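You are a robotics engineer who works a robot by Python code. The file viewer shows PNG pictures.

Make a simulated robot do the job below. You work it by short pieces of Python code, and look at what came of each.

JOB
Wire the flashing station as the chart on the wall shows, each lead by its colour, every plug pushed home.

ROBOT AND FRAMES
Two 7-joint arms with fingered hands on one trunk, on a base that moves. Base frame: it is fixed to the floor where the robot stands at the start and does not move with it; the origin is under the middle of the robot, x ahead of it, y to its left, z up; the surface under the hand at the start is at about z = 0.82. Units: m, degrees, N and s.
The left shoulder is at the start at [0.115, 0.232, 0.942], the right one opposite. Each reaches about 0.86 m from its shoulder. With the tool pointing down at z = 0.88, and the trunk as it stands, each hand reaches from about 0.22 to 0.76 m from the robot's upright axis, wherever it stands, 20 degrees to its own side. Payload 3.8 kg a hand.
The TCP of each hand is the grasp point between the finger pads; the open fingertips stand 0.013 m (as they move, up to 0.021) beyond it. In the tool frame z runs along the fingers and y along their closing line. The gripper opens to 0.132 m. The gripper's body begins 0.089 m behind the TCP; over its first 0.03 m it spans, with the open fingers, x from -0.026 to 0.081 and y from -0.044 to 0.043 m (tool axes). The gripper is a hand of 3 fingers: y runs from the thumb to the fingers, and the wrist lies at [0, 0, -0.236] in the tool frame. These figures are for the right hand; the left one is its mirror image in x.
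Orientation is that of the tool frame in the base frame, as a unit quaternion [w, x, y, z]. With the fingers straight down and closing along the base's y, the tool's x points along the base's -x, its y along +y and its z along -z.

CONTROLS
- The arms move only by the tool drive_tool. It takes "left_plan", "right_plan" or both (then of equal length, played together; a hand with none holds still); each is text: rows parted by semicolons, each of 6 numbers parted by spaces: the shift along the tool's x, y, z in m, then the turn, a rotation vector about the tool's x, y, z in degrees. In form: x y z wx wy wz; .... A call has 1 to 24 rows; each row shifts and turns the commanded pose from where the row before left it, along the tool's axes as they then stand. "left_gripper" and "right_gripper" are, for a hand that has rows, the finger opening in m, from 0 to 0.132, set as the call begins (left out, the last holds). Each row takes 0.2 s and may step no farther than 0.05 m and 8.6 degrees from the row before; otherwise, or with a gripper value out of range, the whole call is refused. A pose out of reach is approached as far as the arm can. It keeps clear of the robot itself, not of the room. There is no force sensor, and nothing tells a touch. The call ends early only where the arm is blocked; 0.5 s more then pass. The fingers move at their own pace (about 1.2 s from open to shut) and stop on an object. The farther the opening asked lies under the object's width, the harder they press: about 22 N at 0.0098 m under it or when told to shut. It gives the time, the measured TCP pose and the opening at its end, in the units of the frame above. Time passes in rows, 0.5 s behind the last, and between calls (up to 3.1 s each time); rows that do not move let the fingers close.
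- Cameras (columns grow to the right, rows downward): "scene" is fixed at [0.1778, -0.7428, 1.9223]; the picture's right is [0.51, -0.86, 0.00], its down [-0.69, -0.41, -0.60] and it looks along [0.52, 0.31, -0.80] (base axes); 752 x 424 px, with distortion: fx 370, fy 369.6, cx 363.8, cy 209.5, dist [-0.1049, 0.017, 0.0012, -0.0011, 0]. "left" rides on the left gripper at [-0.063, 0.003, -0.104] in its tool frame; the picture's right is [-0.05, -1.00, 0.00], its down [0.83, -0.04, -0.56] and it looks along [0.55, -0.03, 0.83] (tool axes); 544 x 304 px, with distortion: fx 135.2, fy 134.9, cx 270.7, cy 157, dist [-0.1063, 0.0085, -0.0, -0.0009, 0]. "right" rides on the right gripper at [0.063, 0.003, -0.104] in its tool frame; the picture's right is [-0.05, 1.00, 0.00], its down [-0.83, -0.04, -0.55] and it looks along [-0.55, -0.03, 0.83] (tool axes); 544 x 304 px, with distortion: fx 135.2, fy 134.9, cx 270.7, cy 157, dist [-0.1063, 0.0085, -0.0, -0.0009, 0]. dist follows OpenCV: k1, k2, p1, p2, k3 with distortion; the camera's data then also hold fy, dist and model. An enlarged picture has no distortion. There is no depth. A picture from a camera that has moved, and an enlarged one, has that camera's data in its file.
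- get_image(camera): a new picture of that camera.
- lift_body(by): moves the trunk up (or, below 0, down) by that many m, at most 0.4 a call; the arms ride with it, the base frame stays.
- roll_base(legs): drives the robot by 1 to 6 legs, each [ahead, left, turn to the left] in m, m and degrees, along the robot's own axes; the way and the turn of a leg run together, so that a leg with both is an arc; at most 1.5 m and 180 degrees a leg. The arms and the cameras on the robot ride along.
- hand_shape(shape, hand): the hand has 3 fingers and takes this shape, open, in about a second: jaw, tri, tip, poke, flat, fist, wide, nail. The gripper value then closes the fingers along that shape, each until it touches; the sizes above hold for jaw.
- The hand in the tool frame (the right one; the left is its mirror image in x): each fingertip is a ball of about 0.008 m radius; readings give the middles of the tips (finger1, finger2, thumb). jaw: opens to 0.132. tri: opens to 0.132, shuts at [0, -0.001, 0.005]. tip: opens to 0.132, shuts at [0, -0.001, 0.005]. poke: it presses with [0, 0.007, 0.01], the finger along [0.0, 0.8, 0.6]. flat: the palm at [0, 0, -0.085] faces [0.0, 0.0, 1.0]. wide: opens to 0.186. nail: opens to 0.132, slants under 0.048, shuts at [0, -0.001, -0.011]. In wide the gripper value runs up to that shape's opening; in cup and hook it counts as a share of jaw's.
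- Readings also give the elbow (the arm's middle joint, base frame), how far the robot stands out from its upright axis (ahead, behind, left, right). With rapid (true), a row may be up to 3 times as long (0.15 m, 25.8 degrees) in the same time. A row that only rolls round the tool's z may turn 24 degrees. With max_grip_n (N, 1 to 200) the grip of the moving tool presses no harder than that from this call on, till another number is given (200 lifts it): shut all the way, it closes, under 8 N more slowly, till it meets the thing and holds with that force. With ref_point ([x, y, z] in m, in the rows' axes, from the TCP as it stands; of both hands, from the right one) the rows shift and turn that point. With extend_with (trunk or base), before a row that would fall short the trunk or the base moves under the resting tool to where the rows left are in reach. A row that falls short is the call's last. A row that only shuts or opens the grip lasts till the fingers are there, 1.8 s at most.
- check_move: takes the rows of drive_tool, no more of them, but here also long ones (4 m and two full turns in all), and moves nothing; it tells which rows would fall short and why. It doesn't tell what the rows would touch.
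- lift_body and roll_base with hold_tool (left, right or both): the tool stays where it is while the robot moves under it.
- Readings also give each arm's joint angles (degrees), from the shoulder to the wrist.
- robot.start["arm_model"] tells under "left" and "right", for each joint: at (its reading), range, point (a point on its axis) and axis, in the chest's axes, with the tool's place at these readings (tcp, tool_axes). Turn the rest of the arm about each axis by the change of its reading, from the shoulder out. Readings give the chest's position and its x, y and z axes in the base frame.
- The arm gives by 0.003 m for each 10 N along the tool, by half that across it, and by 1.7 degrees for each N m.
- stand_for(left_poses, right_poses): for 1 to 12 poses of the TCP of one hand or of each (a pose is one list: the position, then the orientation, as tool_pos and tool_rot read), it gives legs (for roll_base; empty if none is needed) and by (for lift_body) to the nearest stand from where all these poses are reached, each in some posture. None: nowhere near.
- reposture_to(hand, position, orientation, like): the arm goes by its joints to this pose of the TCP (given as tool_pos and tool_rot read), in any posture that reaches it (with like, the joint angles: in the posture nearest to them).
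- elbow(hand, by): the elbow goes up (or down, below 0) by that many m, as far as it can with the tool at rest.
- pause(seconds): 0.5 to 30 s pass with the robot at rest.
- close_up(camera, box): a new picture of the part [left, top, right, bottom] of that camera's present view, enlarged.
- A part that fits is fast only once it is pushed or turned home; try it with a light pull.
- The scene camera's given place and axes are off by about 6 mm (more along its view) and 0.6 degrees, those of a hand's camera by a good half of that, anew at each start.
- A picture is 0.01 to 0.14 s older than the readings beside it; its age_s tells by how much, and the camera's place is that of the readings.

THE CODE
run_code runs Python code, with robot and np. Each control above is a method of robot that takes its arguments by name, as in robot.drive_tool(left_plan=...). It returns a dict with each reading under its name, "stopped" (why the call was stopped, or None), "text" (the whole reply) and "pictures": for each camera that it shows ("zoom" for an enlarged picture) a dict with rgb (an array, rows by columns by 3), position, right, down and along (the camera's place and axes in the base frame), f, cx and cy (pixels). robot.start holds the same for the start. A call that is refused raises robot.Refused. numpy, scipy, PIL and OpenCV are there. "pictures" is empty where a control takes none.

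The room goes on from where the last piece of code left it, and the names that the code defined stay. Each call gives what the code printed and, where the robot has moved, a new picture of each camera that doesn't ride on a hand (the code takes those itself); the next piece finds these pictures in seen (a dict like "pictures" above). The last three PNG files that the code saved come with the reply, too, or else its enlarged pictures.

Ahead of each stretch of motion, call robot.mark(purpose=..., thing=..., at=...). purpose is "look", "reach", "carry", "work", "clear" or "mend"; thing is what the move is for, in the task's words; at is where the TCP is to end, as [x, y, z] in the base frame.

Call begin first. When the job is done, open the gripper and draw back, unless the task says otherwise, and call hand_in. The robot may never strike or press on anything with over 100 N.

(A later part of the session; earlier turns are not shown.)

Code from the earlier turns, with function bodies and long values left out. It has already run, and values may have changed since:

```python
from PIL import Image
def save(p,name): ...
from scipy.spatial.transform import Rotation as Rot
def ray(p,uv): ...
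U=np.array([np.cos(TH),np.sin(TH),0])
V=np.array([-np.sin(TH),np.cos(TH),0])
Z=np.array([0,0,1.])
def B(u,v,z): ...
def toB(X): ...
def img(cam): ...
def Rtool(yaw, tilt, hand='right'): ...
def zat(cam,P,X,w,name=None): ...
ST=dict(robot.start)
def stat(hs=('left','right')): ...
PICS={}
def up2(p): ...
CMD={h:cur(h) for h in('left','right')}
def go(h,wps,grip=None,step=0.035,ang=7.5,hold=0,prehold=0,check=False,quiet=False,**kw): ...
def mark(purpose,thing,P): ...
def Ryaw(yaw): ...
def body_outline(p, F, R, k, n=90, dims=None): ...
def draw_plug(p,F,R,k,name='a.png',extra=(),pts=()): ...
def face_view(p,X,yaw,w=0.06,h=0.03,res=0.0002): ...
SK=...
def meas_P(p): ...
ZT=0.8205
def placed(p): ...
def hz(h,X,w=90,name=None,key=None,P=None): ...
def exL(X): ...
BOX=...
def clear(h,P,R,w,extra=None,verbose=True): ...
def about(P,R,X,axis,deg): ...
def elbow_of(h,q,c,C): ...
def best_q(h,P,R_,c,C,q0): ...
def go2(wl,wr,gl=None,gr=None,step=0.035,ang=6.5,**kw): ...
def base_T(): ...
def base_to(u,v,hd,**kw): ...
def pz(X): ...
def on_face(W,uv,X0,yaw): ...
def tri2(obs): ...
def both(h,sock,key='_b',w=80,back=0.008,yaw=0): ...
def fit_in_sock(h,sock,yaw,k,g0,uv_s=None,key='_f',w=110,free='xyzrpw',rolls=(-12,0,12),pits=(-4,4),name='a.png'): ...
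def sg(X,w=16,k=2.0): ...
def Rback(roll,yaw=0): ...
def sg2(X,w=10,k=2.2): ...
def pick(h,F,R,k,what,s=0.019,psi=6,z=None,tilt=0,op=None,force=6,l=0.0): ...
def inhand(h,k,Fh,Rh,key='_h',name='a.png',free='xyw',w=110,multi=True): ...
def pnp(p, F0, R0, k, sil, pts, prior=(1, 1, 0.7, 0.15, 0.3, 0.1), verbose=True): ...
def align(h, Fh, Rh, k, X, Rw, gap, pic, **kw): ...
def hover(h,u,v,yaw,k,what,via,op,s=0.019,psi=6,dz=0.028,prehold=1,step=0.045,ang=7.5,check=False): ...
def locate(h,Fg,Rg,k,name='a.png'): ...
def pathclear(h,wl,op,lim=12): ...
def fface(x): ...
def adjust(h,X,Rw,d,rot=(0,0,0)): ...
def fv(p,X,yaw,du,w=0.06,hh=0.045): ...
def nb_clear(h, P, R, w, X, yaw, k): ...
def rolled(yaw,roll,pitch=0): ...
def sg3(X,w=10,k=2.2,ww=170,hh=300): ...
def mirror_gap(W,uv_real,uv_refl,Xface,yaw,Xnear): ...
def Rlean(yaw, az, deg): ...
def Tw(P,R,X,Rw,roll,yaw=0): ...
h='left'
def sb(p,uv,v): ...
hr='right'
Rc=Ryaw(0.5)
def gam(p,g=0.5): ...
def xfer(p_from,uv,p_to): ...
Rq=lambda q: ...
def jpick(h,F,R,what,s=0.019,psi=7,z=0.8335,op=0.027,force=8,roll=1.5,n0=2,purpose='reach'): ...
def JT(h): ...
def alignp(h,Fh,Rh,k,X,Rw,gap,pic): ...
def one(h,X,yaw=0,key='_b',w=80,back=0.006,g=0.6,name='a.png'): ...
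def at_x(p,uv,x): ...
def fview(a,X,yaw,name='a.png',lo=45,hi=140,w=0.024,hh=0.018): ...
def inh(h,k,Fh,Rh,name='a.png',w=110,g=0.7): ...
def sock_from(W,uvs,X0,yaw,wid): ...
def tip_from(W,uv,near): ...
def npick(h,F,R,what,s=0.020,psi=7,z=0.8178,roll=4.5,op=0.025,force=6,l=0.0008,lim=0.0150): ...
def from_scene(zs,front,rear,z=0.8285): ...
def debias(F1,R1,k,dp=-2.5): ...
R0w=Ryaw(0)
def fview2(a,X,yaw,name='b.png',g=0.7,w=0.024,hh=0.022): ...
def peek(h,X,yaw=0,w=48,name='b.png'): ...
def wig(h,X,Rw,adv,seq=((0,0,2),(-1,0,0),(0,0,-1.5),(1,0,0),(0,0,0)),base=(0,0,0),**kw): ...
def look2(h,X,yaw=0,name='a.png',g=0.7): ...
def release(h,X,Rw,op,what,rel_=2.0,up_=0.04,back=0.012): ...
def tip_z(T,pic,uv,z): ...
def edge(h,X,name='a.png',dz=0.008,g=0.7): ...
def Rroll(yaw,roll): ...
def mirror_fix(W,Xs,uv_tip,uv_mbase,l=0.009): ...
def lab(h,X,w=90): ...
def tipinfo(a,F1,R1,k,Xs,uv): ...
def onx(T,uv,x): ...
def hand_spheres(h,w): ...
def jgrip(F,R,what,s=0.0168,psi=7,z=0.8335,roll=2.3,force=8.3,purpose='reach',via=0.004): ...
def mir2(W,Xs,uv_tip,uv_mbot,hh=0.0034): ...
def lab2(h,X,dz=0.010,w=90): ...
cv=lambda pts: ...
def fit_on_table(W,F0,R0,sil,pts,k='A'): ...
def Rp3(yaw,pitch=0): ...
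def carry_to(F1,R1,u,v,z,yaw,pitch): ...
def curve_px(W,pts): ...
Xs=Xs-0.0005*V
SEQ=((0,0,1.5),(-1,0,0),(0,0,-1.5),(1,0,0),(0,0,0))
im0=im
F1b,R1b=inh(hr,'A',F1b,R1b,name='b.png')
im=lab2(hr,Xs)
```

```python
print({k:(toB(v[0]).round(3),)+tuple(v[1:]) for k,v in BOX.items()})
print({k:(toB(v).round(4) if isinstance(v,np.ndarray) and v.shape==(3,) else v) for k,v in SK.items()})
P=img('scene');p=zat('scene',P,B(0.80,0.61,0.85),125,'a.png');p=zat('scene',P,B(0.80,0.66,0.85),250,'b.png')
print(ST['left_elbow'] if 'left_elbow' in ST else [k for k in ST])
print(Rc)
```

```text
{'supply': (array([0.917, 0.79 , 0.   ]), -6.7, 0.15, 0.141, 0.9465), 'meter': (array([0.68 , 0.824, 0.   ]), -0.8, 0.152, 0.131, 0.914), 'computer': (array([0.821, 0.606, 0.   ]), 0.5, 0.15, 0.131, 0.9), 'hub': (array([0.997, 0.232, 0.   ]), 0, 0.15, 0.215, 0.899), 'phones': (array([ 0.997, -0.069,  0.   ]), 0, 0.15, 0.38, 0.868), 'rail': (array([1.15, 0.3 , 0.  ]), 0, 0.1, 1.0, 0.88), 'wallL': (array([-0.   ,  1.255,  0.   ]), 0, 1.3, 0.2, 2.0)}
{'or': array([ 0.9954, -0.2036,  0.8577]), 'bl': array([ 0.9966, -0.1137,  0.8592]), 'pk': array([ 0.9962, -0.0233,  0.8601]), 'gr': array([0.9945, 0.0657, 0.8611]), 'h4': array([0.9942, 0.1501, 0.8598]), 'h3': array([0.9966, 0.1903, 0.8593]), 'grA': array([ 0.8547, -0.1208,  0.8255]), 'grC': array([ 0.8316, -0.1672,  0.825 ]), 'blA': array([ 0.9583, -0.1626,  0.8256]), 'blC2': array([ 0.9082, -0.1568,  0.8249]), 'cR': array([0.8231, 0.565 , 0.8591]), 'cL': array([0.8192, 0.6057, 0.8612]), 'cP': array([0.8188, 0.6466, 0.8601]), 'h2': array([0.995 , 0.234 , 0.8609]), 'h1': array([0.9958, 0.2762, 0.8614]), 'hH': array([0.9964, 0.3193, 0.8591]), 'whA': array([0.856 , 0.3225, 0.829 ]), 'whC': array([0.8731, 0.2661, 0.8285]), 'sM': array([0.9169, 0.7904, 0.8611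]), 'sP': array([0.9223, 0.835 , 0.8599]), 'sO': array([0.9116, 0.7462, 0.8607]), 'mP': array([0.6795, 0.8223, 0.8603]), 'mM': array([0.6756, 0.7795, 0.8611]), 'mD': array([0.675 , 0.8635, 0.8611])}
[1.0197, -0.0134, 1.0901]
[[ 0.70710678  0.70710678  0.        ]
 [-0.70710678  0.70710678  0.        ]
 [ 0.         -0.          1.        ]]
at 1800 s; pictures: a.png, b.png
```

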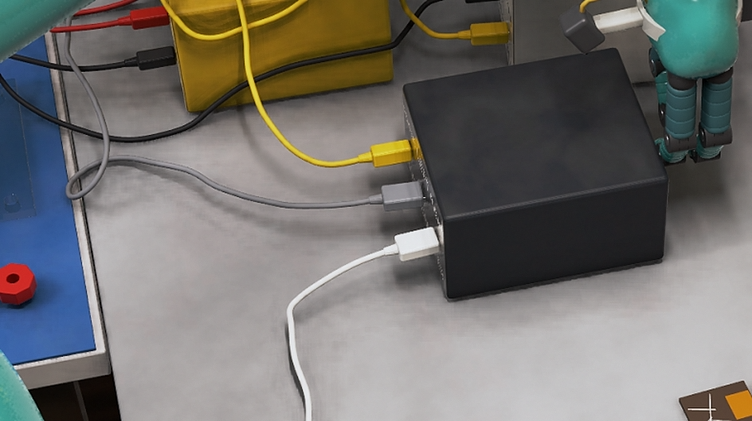

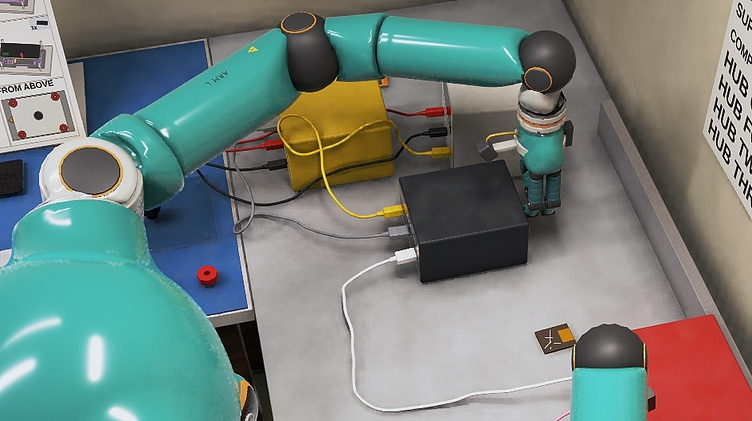

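```python
XL=B(0.822,0.607,0.8605);XR=B(0.8225,0.565,0.8595);XP=B(0.8215,0.649,0.8605)
Fg=XL-0.002*U
def gpose(Fg,yaw,s,psi,tilt,roll,dz=0.0):
    Rw=Ryaw(yaw);Rt=Rot.from_rotvec(Rw[:,0]*np.radians(roll)).as_matrix()@Rtool(yaw+psi,tilt,hr)
    C=Fg-s*Rw[:,0]+dz*Z
    return C-Rt@np.array([0,0,0.0045]),Rt
for s,psi,tilt in[(0.0165,6,10),(0.018,7,10),(0.018,7,14),(0.016,4,14)]:
    Pq,Rq_=gpose(Fg,0.5,s,psi,tilt,2)
    print(s,psi,tilt,clear(hr,Pq+0.002*U,Rq_,0.012,verbose=False),[nb_clear(hr,Pq,Rq_,w,X,0.5,'A') for w in(0.012,0.021) for X in(XP,XR)],toB(Pq-0.236*Rq_[:,2]).round(3))
Pq,Rq_=gpose(Fg,0.5,0.017,6,12,2)
P0,R0=CMD[hr]
wl=[(P0+0.002*U,R0),(P0+0.02*Z,R0),(P0+0.045*Z-0.02*U+0.01*V,R0),(B(0.80,0.50,0.925),Rq_),(Pq+0.04*Z-0.008*U,Rq_),(Pq,Rq_)]
pathclear(hr,wl,0.021)
go(hr,wl,step=0.045,check=True)
print(toB(np.array(ST['left_elbow'])).round(3),toB(np.array(ST['right_elbow'])).round(3))
```

```text
0.0165 6 10 {'computer': (np.float64(-3.1), [-12.0, 14.0, 4.0])} [np.float64(6.2), np.float64(4.4), np.float64(2.8), np.float64(1.0)] [0.762 0.594 1.097]
0.018 7 10 {'computer': (np.float64(-1.4), [-12.0, 14.0, 4.0])} [np.float64(6.1), np.float64(4.4), np.float64(2.7), np.float64(1.0)] [0.761 0.593 1.097]
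0.018 7 14 {'computer': (np.float64(-1.2), [-12.0, 14.0, 4.0])} [np.float64(6.6), np.float64(4.2), np.float64(3.2), np.float64(0.9)] [0.744 0.591 1.093]
0.016 4 14 {'computer': (np.float64(-4.0), [-12.0, 14.0, 4.0])} [np.float64(6.9), np.float64(4.2), np.float64(3.5), np.float64(0.9)] [0.746 0.594 1.094]
[0.973 0.191 0.865] 0.33 {'hub': (np.float64(7.6), [-12.0, 19.0, 4.0])}
[0.973 0.191 0.865] 0.67 {'hub': (np.float64(7.0), [-12.0, 19.0, 4.0])}
[0.973 0.191 0.865] 1 {'hub': (np.float64(6.3), [-12.0, 19.0, 4.0])}
[0.971 0.191 0.885] 0.33 {'hub': (np.float64(7.0), [-12.0, 19.0, 4.0])}
[0.971 0.191 0.885] 0.67 {'hub': (np.float64(7.6), [-12.0, 19.0, 4.0])}
[0.971 0.191 0.885] 1 {'hub': (np.float64(8.3), [-12.0, 19.0, 4.0])}
[0.794 0.607 0.905] 0.67 {'computer': (np.float64(9.6), [-12.0, 19.0, 4.0])}
[0.794 0.607 0.905] 1 {'computer': (np.float64(8.4), [-12.0, 19.0, 4.0])}
[0.802 0.607 0.865] 0.33 {'computer': (np.float64(5.3), [-12.0, 19.0, 4.0])}
[0.802 0.607 0.865] 0.67 {'computer': (np.float64(2.6), [-12.0, 19.0, 4.0])}
[0.802 0.607 0.865] 1 {'computer': (np.float64(-0.1), [-12.0, 19.0, 4.0])}
15 every row is in reach
right fingertips at the last pose, as now bent (base frame): [[0.994, -0.134, 0.858], [1.013, -0.147, 0.863], [0.987, -0.16, 0.862]]
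[0.724 0.718 1.09 ] [ 0.805 -0.099  1.111]
at 1802 s; pictures: scene
```

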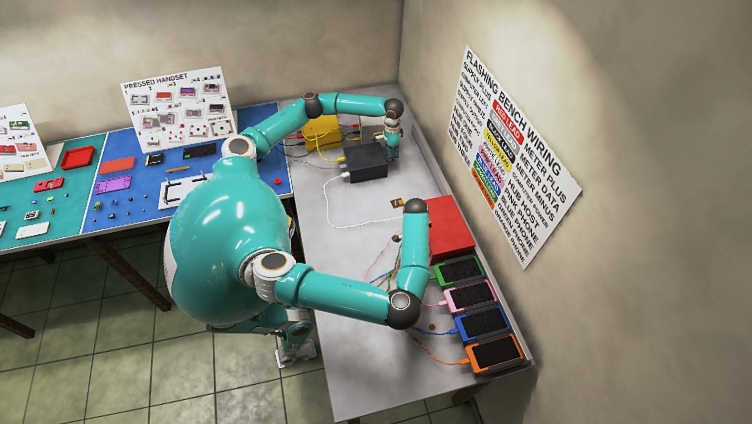

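```python
Pq,Rq_=gpose(Fg,0.5,0.020,6,12,2)
w_=release(hr,Xs,R0w,0.0195,'orange lead, big plug',rel_=1.2)
P0,R0=CMD[hr]
wl=[(P0+0.016*Z-0.001*U,R0),(P0+0.045*Z-0.016*U+0.004*V,R0)]
go(hr,wl,step=0.02,quiet=True)
a=hz(hr,Xs-0.012*U,150,'b.png','_o')
wl=[(B(0.90,0.29,0.925),R0),(B(0.80,0.53,0.92),Rq_),(Pq+0.032*Z-0.008*U,Rq_)]
mark('mend','grey lead, big plug at COMPUTER LEFT',Pq)
go(hr,wl,step=0.045,grip=0.021)
a=hz(hr,XL-0.012*U,150,'a.png','_z')
```

```text
right [0.7899 0.6032 0.8986] [ 6.81 12.33  2.02] w 0.0186 q [132, -1, -76, 62, 86, -88, 4]
   off cmd mm [-1.2 -3.3  1.7] deg [ 0.04 -0.11  0.3 ]
at 1811 s; pictures: scene, b.png, a.png
```

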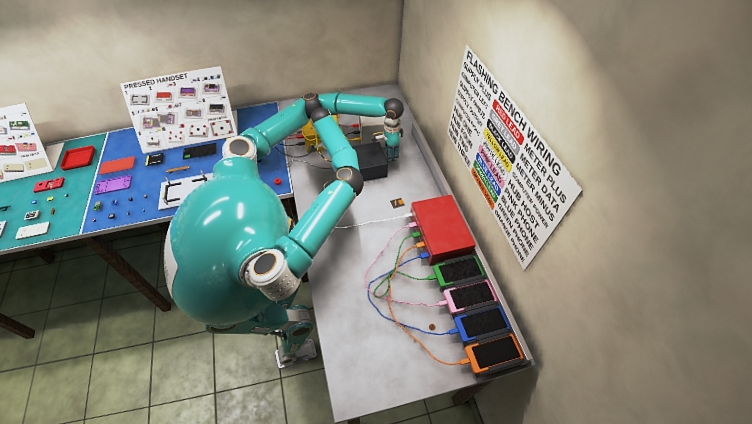

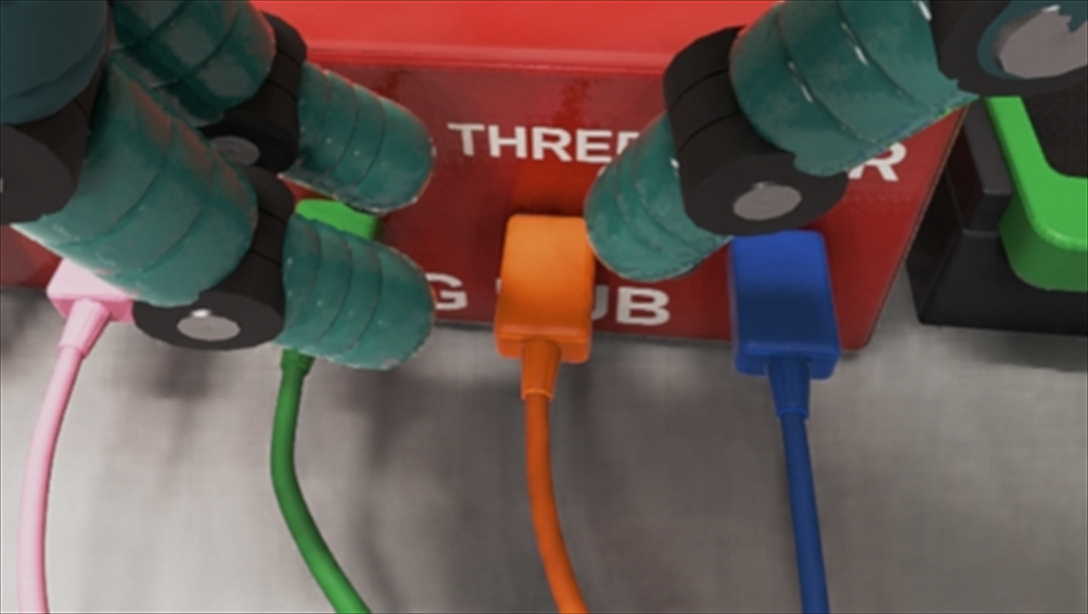

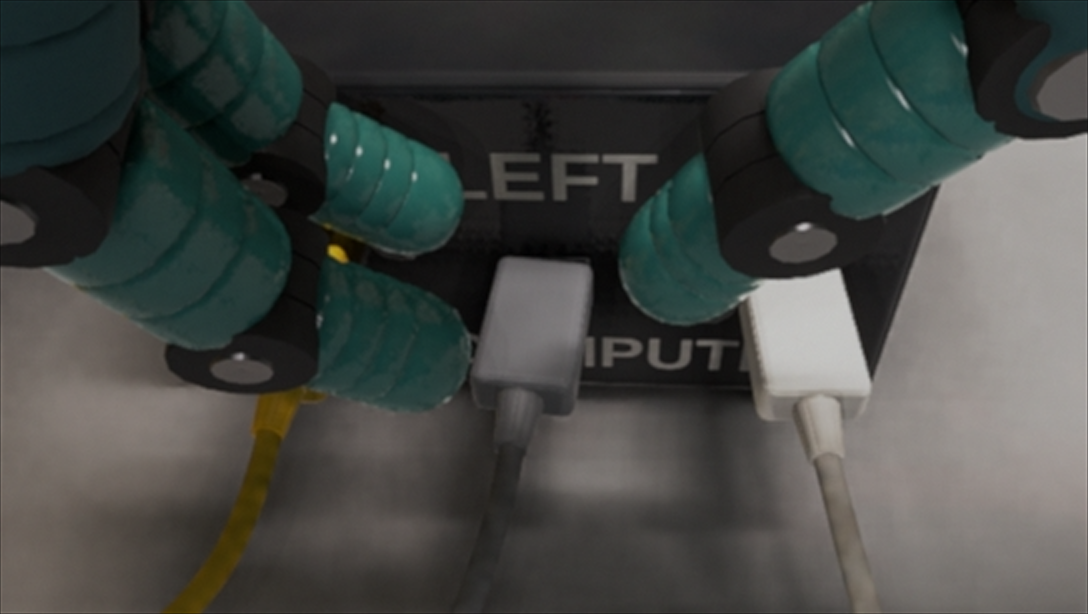

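```python
a=hz(hr,XL-0.012*U-0.008*V,100,None,'_z');W=placed(a);Wg=gam(W,0.55)
save(up2(Wg),'a.png')
draw_plug(up2(Wg),Fg,Ryaw(0.5),'A','b.png')
```

```text
at 1813 s; pictures: a.png, b.png
```

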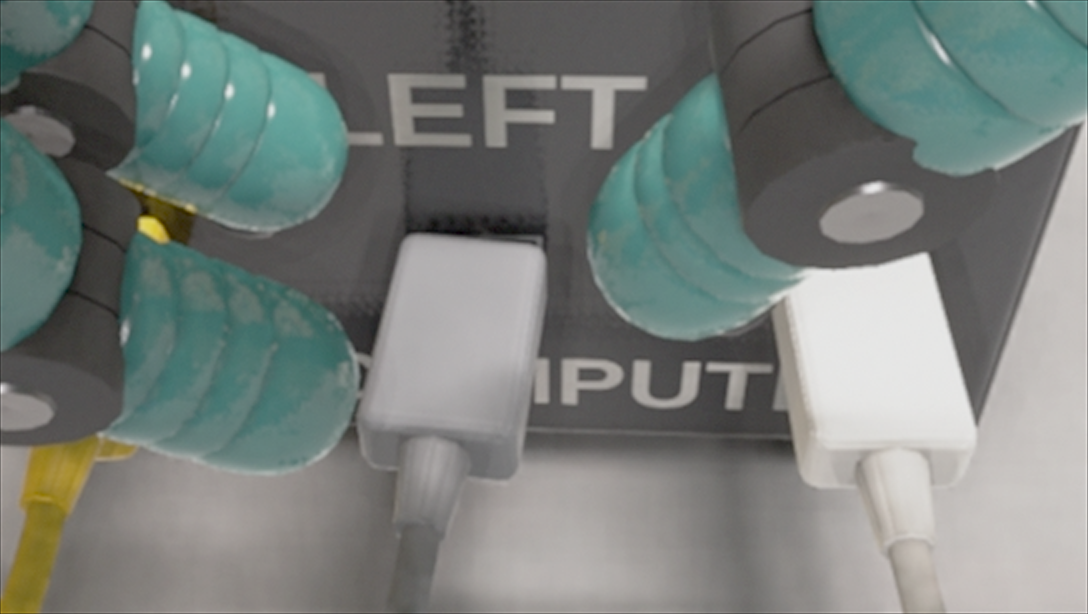

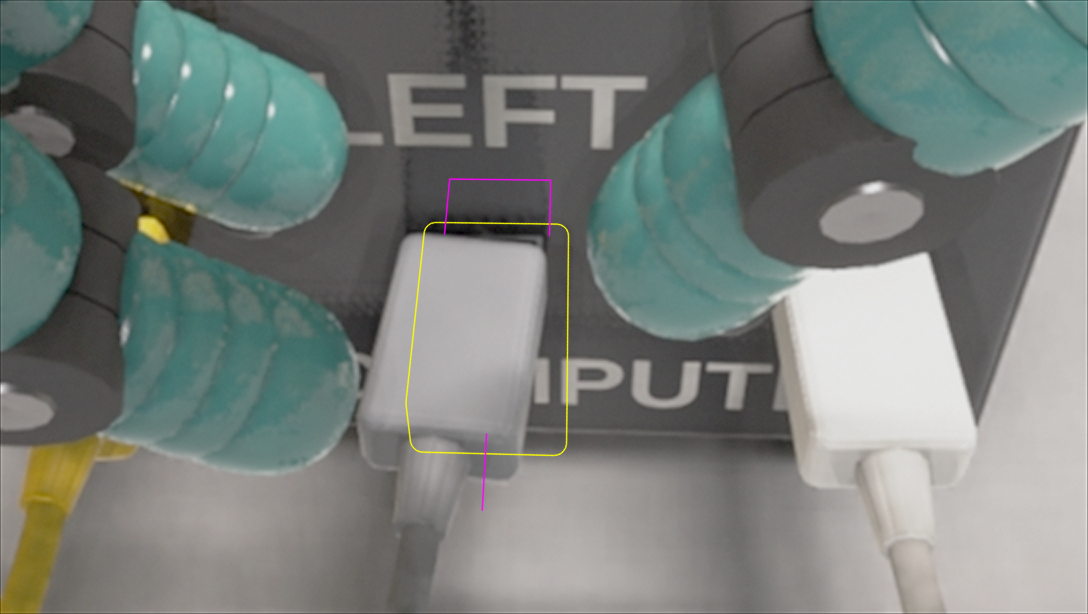

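```python
W2=up2(W)
silG=[(430,235),(480,239),(525,243),(546,280),(535,365),(520,460),(495,480),(380,469),(361,440),(365,385),(385,310),(399,255)]
FG,RG=pnp(W2,Fg,Ryaw(0.5),'A',silG,[((-35.2,0,0),np.array([420,527.]))])
silW=[(880,256),(915,253),(936,285),(960,370),(976,440),(940,487),(830,488),(798,465),(785,385),(775,320)]
FW,RW=pnp(W2,XR-0.0005*U,Ryaw(0.5),'A',silW,[((-35.2,0,0),np.array([910,545.]))])
for F_,R_ in((FG,RG),(FW,RW)):print(toB(F_).round(4),Rot.from_matrix(R0w.T@R_).as_rotvec(degrees=True).round(1))
X_,N_=body_outline(W2,FW,RW,'A',200)
draw_plug(up2(Wg),FG,RG,'A','a.png',extra=[(list(FW+np.r_[X_,X_[:1]]@RW.T),(255,0,0))])
print(toB(meas_P(a)-a['cmd'][0])*1e3)
```

```text
pnp [-3.   2.2  0.3 -0.3  1.5 -5.7] rms 0.98
pnp [-4.7  2.6 -0.4 -1.2  4.4  1.1] rms 0.57
[0.8169 0.6092 0.8608] [-0.3  1.5 -5.2]
[0.8173 0.5675 0.8591] [-1.2  4.4  1.6]
[-1.75617196 -1.93589849  0.65179168]
at 1813 s; pictures: a.png
```

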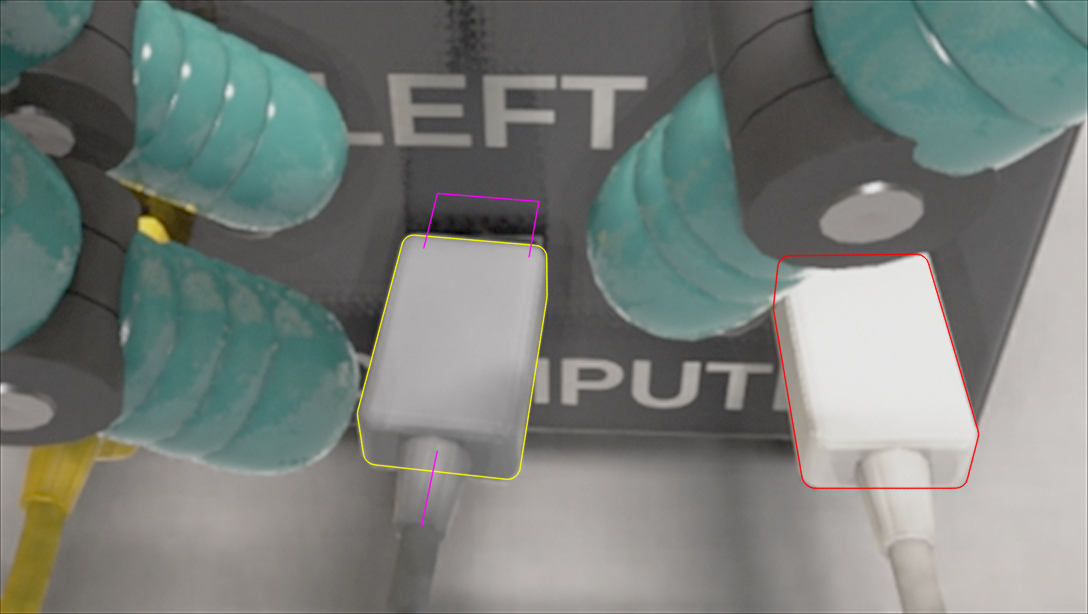

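```python
def onz(Wp,uv,z):
    o,d=ray(Wp,np.array(uv,float));return o+d*(z-o[2])/d[2]
e1=onz(W2,(527,430),ZT+0.0005);e2=onz(W2,(788,438),ZT+0.0005);print(toB(e1).round(4),toB(e2).round(4),np.degrees(np.arctan2(-(toB(e1)[0]-toB(e2)[0]),toB(e1)[1]-toB(e2)[1])))
Xf=(e1+e2)/2;Xf=B(toB(Xf)[0],0.590,0.868)
im=face_view(W,Xf,0.5,0.085,0.05,0.00008);Image.fromarray((255*(im/255.)**0.55).astype(np.uint8)).save('a.png')
P=img('scene');p=zat('scene',P,B(0.81,0.60,0.86),125,'b.png')
print([k for k in PICS])
```

```text
[0.8223 0.6041 0.821 ] [0.8224 0.5693 0.821 ] 0.06208281569542224
['r1', 'l1', '_tmp', 'r1z', 'l1comp', 'l1sup', 'r2', 'r2z', 'r3', 'r3z', 'r4z', 'r5z', 'r6z', 'r7z', 'r8z', 'r9z', 'r10', 'r10z', 'r11z', 'r12z', 'r13z', 'r14z', 'r15z', 'r16', 'r16z', 'r17z', 'r17s', 'r18', 'r19', 'r20', 'r21', 'r22', 'r23', 'r24', 'r25', 'r26', 'r27', 'r28', 'r29', 'r30', 'r31', 'r32', 'r33', 'r34', 'r35', 'r36', 'meter0', 'sup0', 'l3', 'l4', 'l5', 'l6', 'l7', 'l8', 'l9', 'l10', 'l11', 'l12', 'l13', 'l14', 'l16', 'l17', 'l18', 'l19', 'l20', 'l21', 'l22', 'l23', 'l24', 'l25', 'l26', 'l27', 'bk2h', 'bk2g', 'bk2c', 'mw', 'm0', 'm1', 'm2', 'm3', 'm4', '_b', 'm6', '_f', 'rc', 'gA', '_h', 'c0', 'c1', 'c5', 'c6', '_g', '_h0', 'd0', 'mref', 'o0', 'oref', 'sup1', '_g2', 'p0', 'pref', 'c4', 'r0', 'rref', '_z', '_r', '_f2', '_f3', '_m', '_l', '_h2', '_w', '_t', '_z2', 'hubref', '_v0', '_v1', '_o']
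at 1816 s; pictures: a.png, b.png
```

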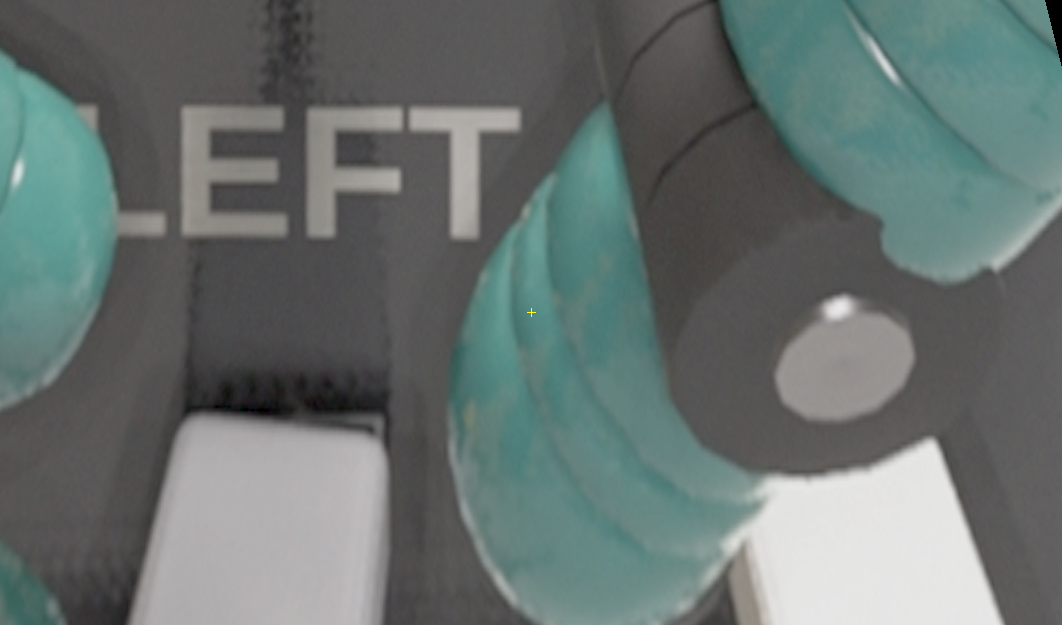

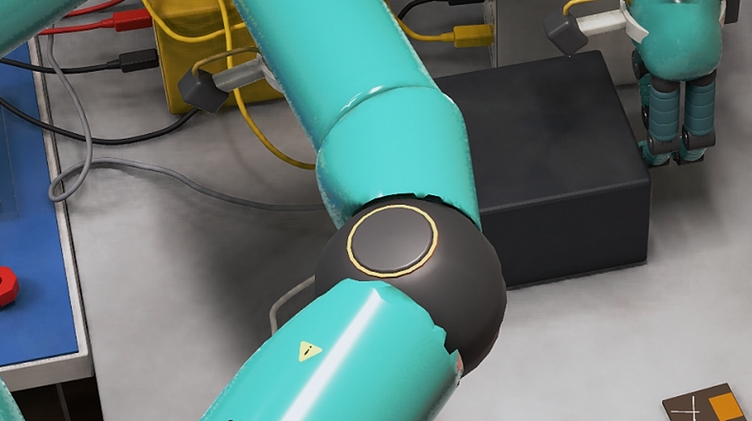

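```python
print(np.round(np.array(ST[hr+'_fingertips'])*1e3,1).tolist(),ST[hr+'_gripper_width'])
FGr=B(0.8198,0.6092,0.859);XLh=B(0.8218,0.6085,0.859)
XRh=XLh-0.042*V;XPh=XLh+0.042*V
BOX['computer']=(B(0.8218,0.608,0),0.3,0.15,0.131,0.9)
def chk(s,psi,l,w,dz,tilt=12):
    Pq,Rq_=gpose(FGr+l*V,0.3,s,psi,tilt,2,dz)
    return (clear(hr,Pq+0.0015*U,Rq_,0.012,verbose=False)['computer'][0],'self',nb_clear(hr,Pq,Rq_,w,FGr+0.0005*U,-5.2,'A'),'yel',nb_clear(hr,Pq,Rq_,w,XPh,0.3,'A'),'wh',nb_clear(hr,Pq,Rq_,w,XRh,0.3,'A'))
for s,psi in((0.0185,9),(0.019,8),(0.020,6)):
  for l in(0,0.001,0.002):
    for w in(0.019,0.021):print(s,psi,l,w,[x if isinstance(x,str) else float(x) for x in chk(s,psi,l,w,0.0005)])
```

```text
[[12.7, 18.1, 5.9], [-12.6, 18.5, 4.6], [-0.7, -18.8, 4.3]] 0.0186
0.0185 9 0 0.019 [1.6, 'self', 1.7, 'yel', 3.2, 'wh', 2.0]
0.0185 9 0 0.021 [1.6, 'self', 2.4, 'yel', 2.5, 'wh', 1.2]
0.0185 9 0.001 0.019 [1.6, 'self', 1.6, 'yel', 2.4, 'wh', 2.6]
0.0185 9 0.001 0.021 [1.6, 'self', 2.6, 'yel', 1.7, 'wh', 2.0]
0.0185 9 0.002 0.019 [1.6, 'self', 0.6, 'yel', 1.6, 'wh', 3.3]
0.0185 9 0.002 0.021 [1.6, 'self', 1.6, 'yel', 0.9, 'wh', 2.6]
0.019 8 0 0.019 [1.8, 'self', 1.6, 'yel', 3.3, 'wh', 2.0]
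0.019 8 0 0.021 [1.8, 'self', 2.6, 'yel', 2.5, 'wh', 1.2]
0.019 8 0.001 0.019 [1.8, 'self', 1.7, 'yel', 2.5, 'wh', 2.6]
0.019 8 0.001 0.021 [1.8, 'self', 2.7, 'yel', 1.8, 'wh', 2.0]
0.019 8 0.002 0.019 [1.8, 'self', 0.7, 'yel', 1.7, 'wh', 3.3]
0.019 8 0.002 0.021 [1.8, 'self', 1.7, 'yel', 1.0, 'wh', 2.6]
0.02 6 0 0.019 [2.3, 'self', 1.3, 'yel', 3.5, 'wh', 2.0]
0.02 6 0 0.021 [2.3, 'self', 2.3, 'yel', 2.7, 'wh', 1.2]
0.02 6 0.001 0.019 [2.3, 'self', 2.0, 'yel', 2.7, 'wh', 2.6]
0.02 6 0.001 0.021 [2.3, 'self', 2.9, 'yel', 1.9, 'wh', 1.9]
0.02 6 0.002 0.019 [2.3, 'self', 1.0, 'yel', 1.9, 'wh', 3.3]
0.02 6 0.002 0.021 [2.3, 'self', 1.9, 'yel', 1.2, 'wh', 2.6]
at 1816 s; pictures: none, as the robot has not moved
```

```python
Wa=W2;sa=silG
Pq,Rq_=gpose(FGr+0.001*V,0.3,0.019,8,12,2,0.0005)
mark('mend','grey lead, big plug at COMPUTER LEFT',Pq)
go(hr,[(Pq+0.013*Z-0.002*U,Rq_)],step=0.012,hold=1)
a=hz(hr,XLh-0.012*U,110,None,'_z');W=placed(a);W2=up2(W);Wg=gam(W,0.55)
draw_plug(up2(Wg),FGr,Ryaw(-5.2),'A','a.png');print(toB(meas_P(a)-a['cmd'][0])*1e3)
```

```text
right [0.7992 0.607  0.8765] [ 8.28 12.39  2.12] w 0.0186 q [129, -2, -77, 61, 85, -86, 1]
   off cmd mm [ 1.3 -2.8 -0.4] deg [ 0.15 -0.08 -0.03]
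[ 0.54776523 -4.04699375  1.45041036]
at 1819 s; pictures: scene, a.png
```

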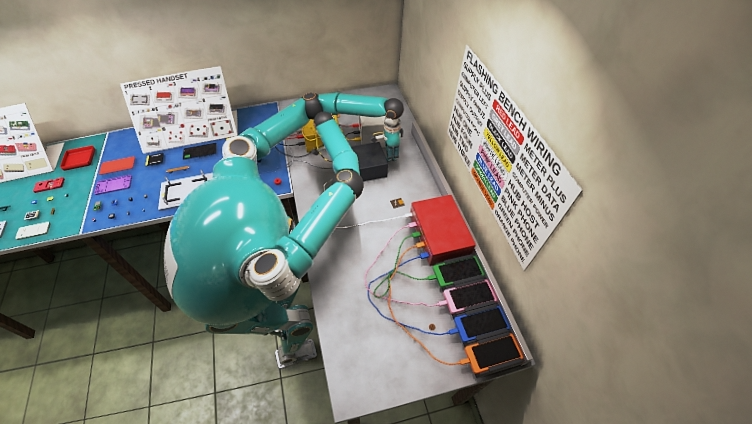

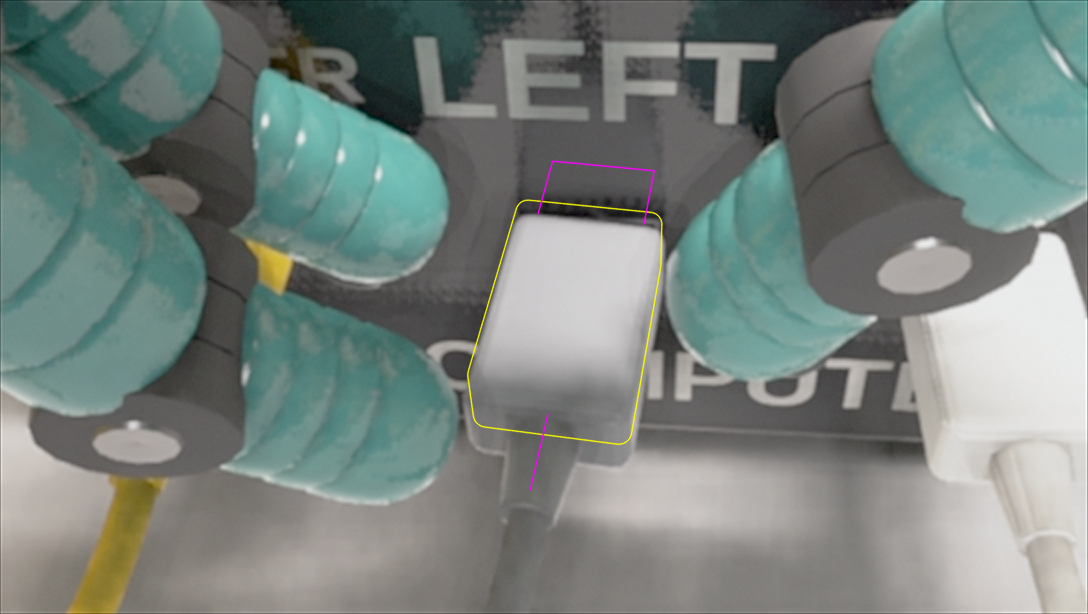

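```python
silG=[(545,215),(590,219),(640,224),(663,260),(655,350),(638,440),(610,466),(490,454),(466,425),(472,375),(492,300),(512,235)]
FG2,RG2=pnp(W2,FGr,Ryaw(-5.2),'A',silG,[((-35.2,0,0),np.array([528,513.]))],prior=(0.2,0.2,0.05,0.3,0.5,0.1))
print(toB(FG2).round(4),Rot.from_matrix(R0w.T@RG2).as_rotvec(degrees=True).round(1))
for zt in(0.821,0.8195):
    e1=onz(W2,(645,427),zt);e2=onz(W2,(918,441),zt);print(toB(e1).round(4),toB(e2).round(4))
FG1,RG1=pnp(Wa,FGr,Ryaw(-5.2),'A',sa,[((-35.2,0,0),np.array([420,527.]))],prior=(0.2,0.2,0.05,0.3,0.5,0.1));print(toB(FG1).round(4))
draw_plug(up2(Wg),FG2,RG2,'A','a.png')
for i in range(4):
    b=hz(hr,XLh-0.012*U,110,None,'_z');print((toB(meas_P(b)-b['cmd'][0])*1e3).round(1))
```

```text
pnp [-4.9 -1.   2.5 -0.9  1.9  0.2] rms 1.25
[0.8149 0.6086 0.8615] [-0.8  1.9 -5. ]
[0.821  0.6028 0.821 ] [0.821  0.5672 0.821 ]
[0.8221 0.6028 0.8195] [0.8221 0.5668 0.8195]
pnp [-2.9 -0.3  1.9 -0.2  1.5  0. ] rms 0.98
[0.8169 0.6092 0.8609]
[ 0.5 -4.1  1.4]
[ 0.5 -4.1  1.4]
[ 0.5 -4.1  1.4]
[ 0.5 -4.1  1.4]
at 1825 s; pictures: a.png
```

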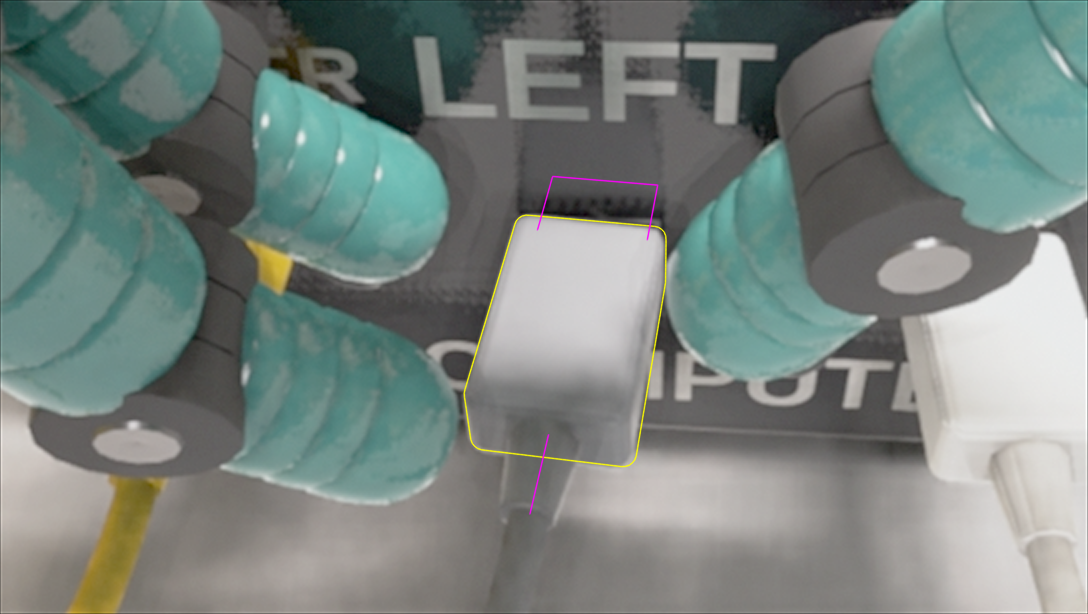

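```python
FGr=B(0.8168,0.6087,0.8597)
Pq,Rq_=gpose(FGr+0.0008*V,0.3,0.0187,8,12,2,0.0003)
mark('mend','grey lead, big plug at COMPUTER LEFT',Pq)
go(hr,[(Pq+0.006*Z,Rq_),(Pq,Rq_)],step=0.012,hold=1)
a=hz(hr,XLh-0.014*U,120,None,'_z');W=placed(a);W2=up2(W);Wg=gam(W,0.6)
draw_plug(up2(Wg),FGr,Ryaw(-5.2),'A','a.png');print(toB(meas_P(a)-a['cmd'][0])*1e3,np.round(np.array(ST[hr+'_fingertips'])*1e3,1).tolist())
P=img('scene');p=zat('scene',P,B(0.95,0.60,0.87),125,'b.png');stat([h])
```

```text
right [0.799  0.6056 0.866 ] [ 8.28 12.39  2.12] w 0.0186 q [129, -2, -79, 61, 85, -84, 2]
   off cmd mm [ 1.8 -3.5  1.6] deg [ 0.15 -0.08 -0.03]
[ 1.83731101 -2.11036097  0.94886471] [[12.7, 18.1, 5.9], [-12.6, 18.5, 4.6], [-0.7, -18.8, 4.3]]
left [0.9909 0.5867 0.887 ] [ 0.11  0.15 -0.06] w 0.0 q [108, 55, -65, 71, 89, -97, -58]
at 1829 s; pictures: scene, a.png, b.png
```

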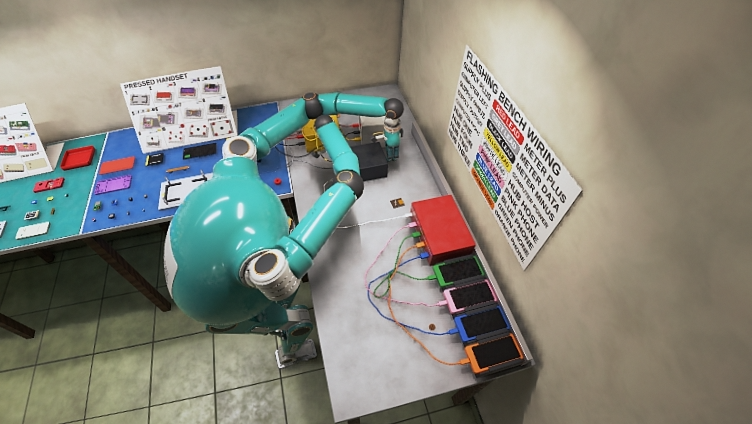

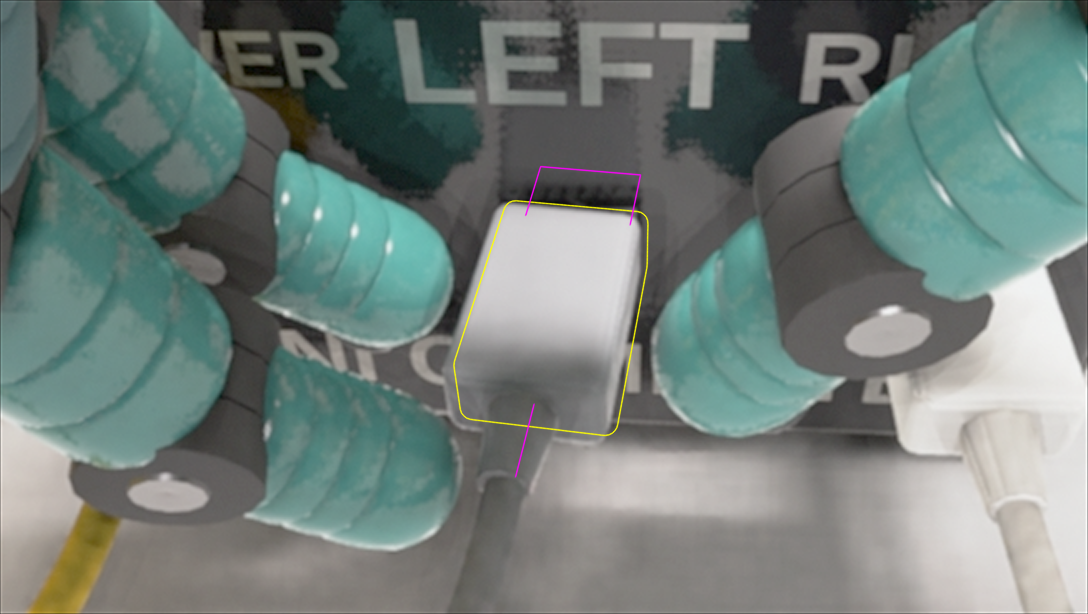

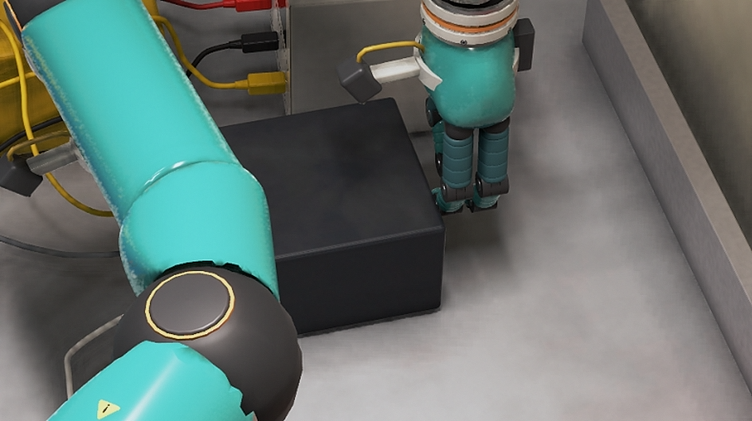

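```python
XLh=B(0.8188,0.6085,0.8597)
mark('work','grey lead, big plug into COMPUTER LEFT',CMD[hr][0]+0.002*U)
go(hr,[],grip=0.0,hold=1,max_grip_n=16,quiet=True)
print(np.round(np.array(ST[hr+'_fingertips'])*1e3,1).tolist())
imA=lab2(hr,XLh)
wig(hr,XLh,R0w,4.5,seq=((0,0,1.5),(-1,0,1),(0,0,2),(0.5,0,1)))
a=hz(hr,XLh-0.014*U,120,None,'_z');save(up2(gam(placed(a),0.6)),'b.png')
imB=lab2(hr,XLh);Image.fromarray(np.hstack([imA,imB])).save('a.png')
```

```text
[[12.3, 12.4, 5.2], [-12.4, 13.4, 4.6], [-0.3, -13.6, 3.5]]
lag -1.7 [[12.3, 12.4, 5.2], [-12.4, 13.4, 4.6], [-0.3, -13.6, 3.5]]
right [0.7989 0.6061 0.8633] [ 9.64 12.31  2.3 ] w 0.0094 q [128, -1, -79, 62, 85, -84, 0]
   off cmd mm [-2.8 -2.6 -1.1] deg [-0.18  0.03  0.34]
lag 2.7 [[12.3, 12.4, 5.2], [-12.5, 12.7, 5.3], [-0.3, -13.6, 3.5]]
at 1837 s; pictures: scene, b.png, a.png
```

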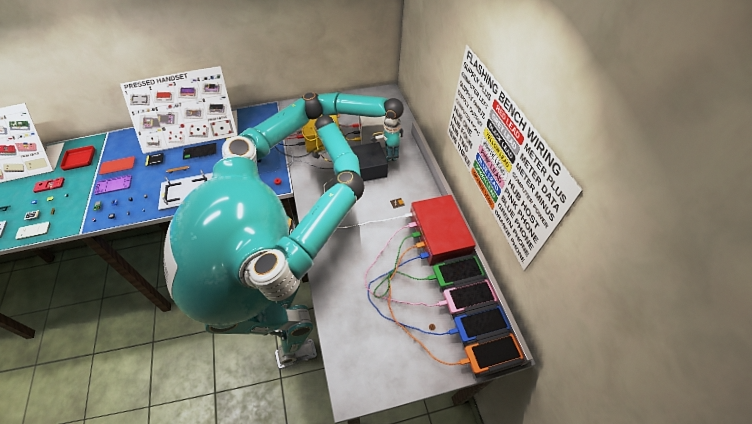

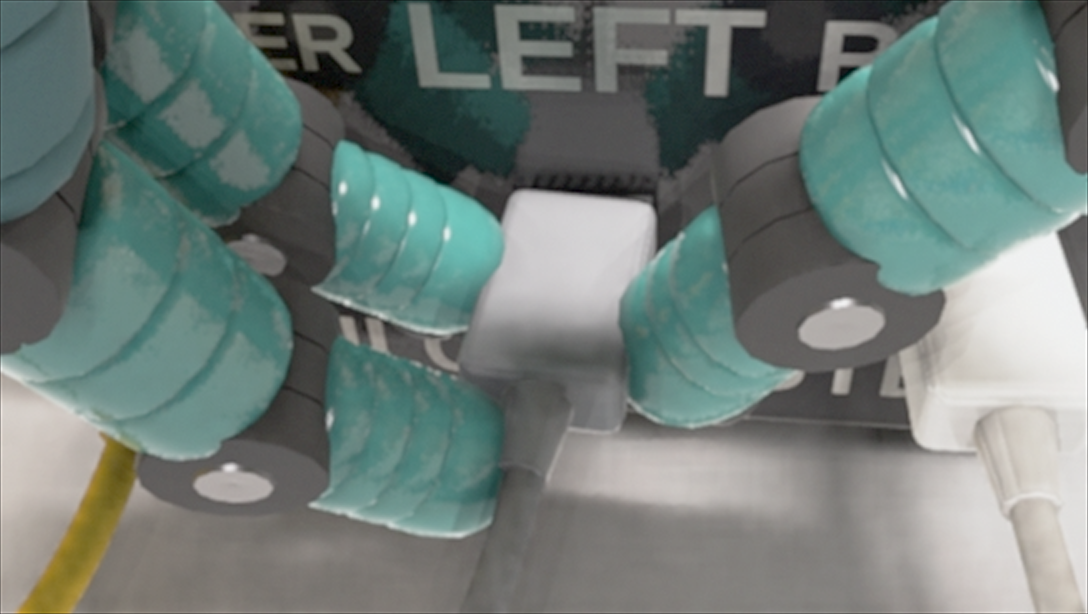

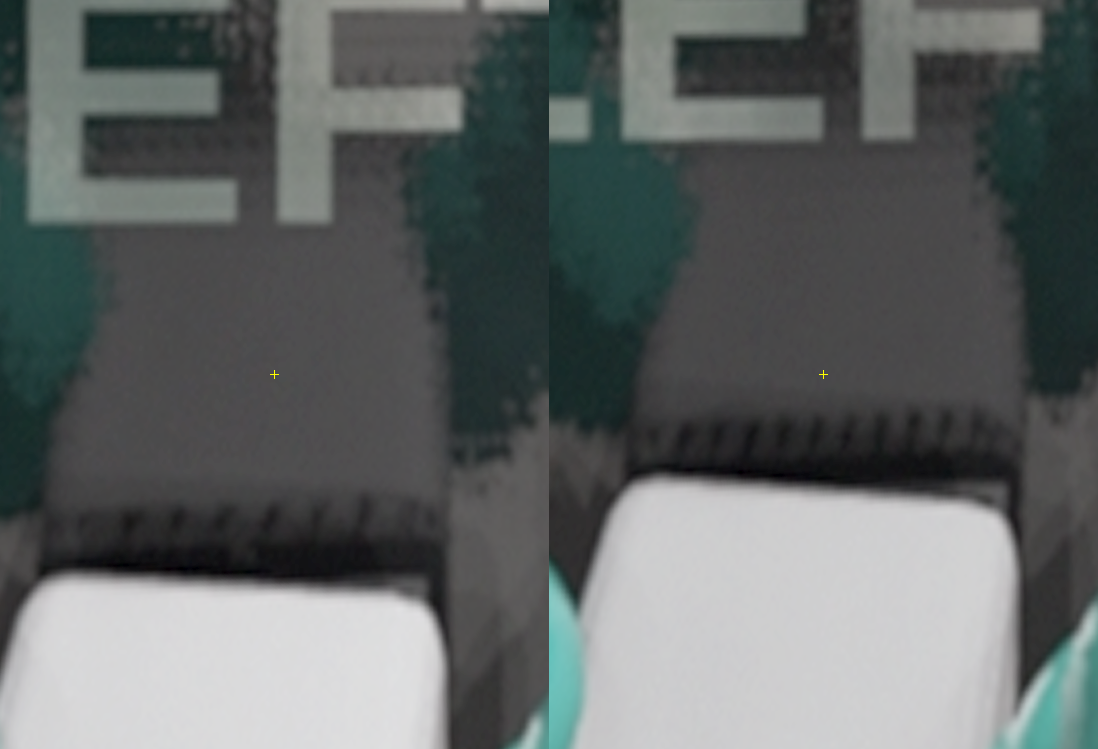

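```python
w1=adjust(hr,XLh,R0w,(-2.0,-1.6,0),rot=(0,0,2.5))
print(nb_clear(hr,w1[0]-0.002*U,w1[1],0.0095,XLh-0.042*V,0.3,'A'))
go(hr,[w1],hold=1)
a=hz(hr,XLh-0.014*U,120,None,'_z');save(up2(gam(placed(a),0.6)),'b.png')
imA=imB;imB=lab2(hr,XLh);Image.fromarray(np.hstack([imA,imB])).save('a.png')
```

```text
3.3
right [0.7981 0.6039 0.8633] [11.98 12.8   2.54] w 0.0093 q [128, 0, -79, 64, 84, -84, -1]
   off cmd mm [-1.6 -2.5 -1.1] deg [ 0.16 -0.41  0.15]
lag 0.8 [[11.6, 11.9, 5.3], [-11.5, 14.2, 5.1], [-0.3, -13.6, 3.5]]
at 1842 s; pictures: scene, b.png, a.png
```

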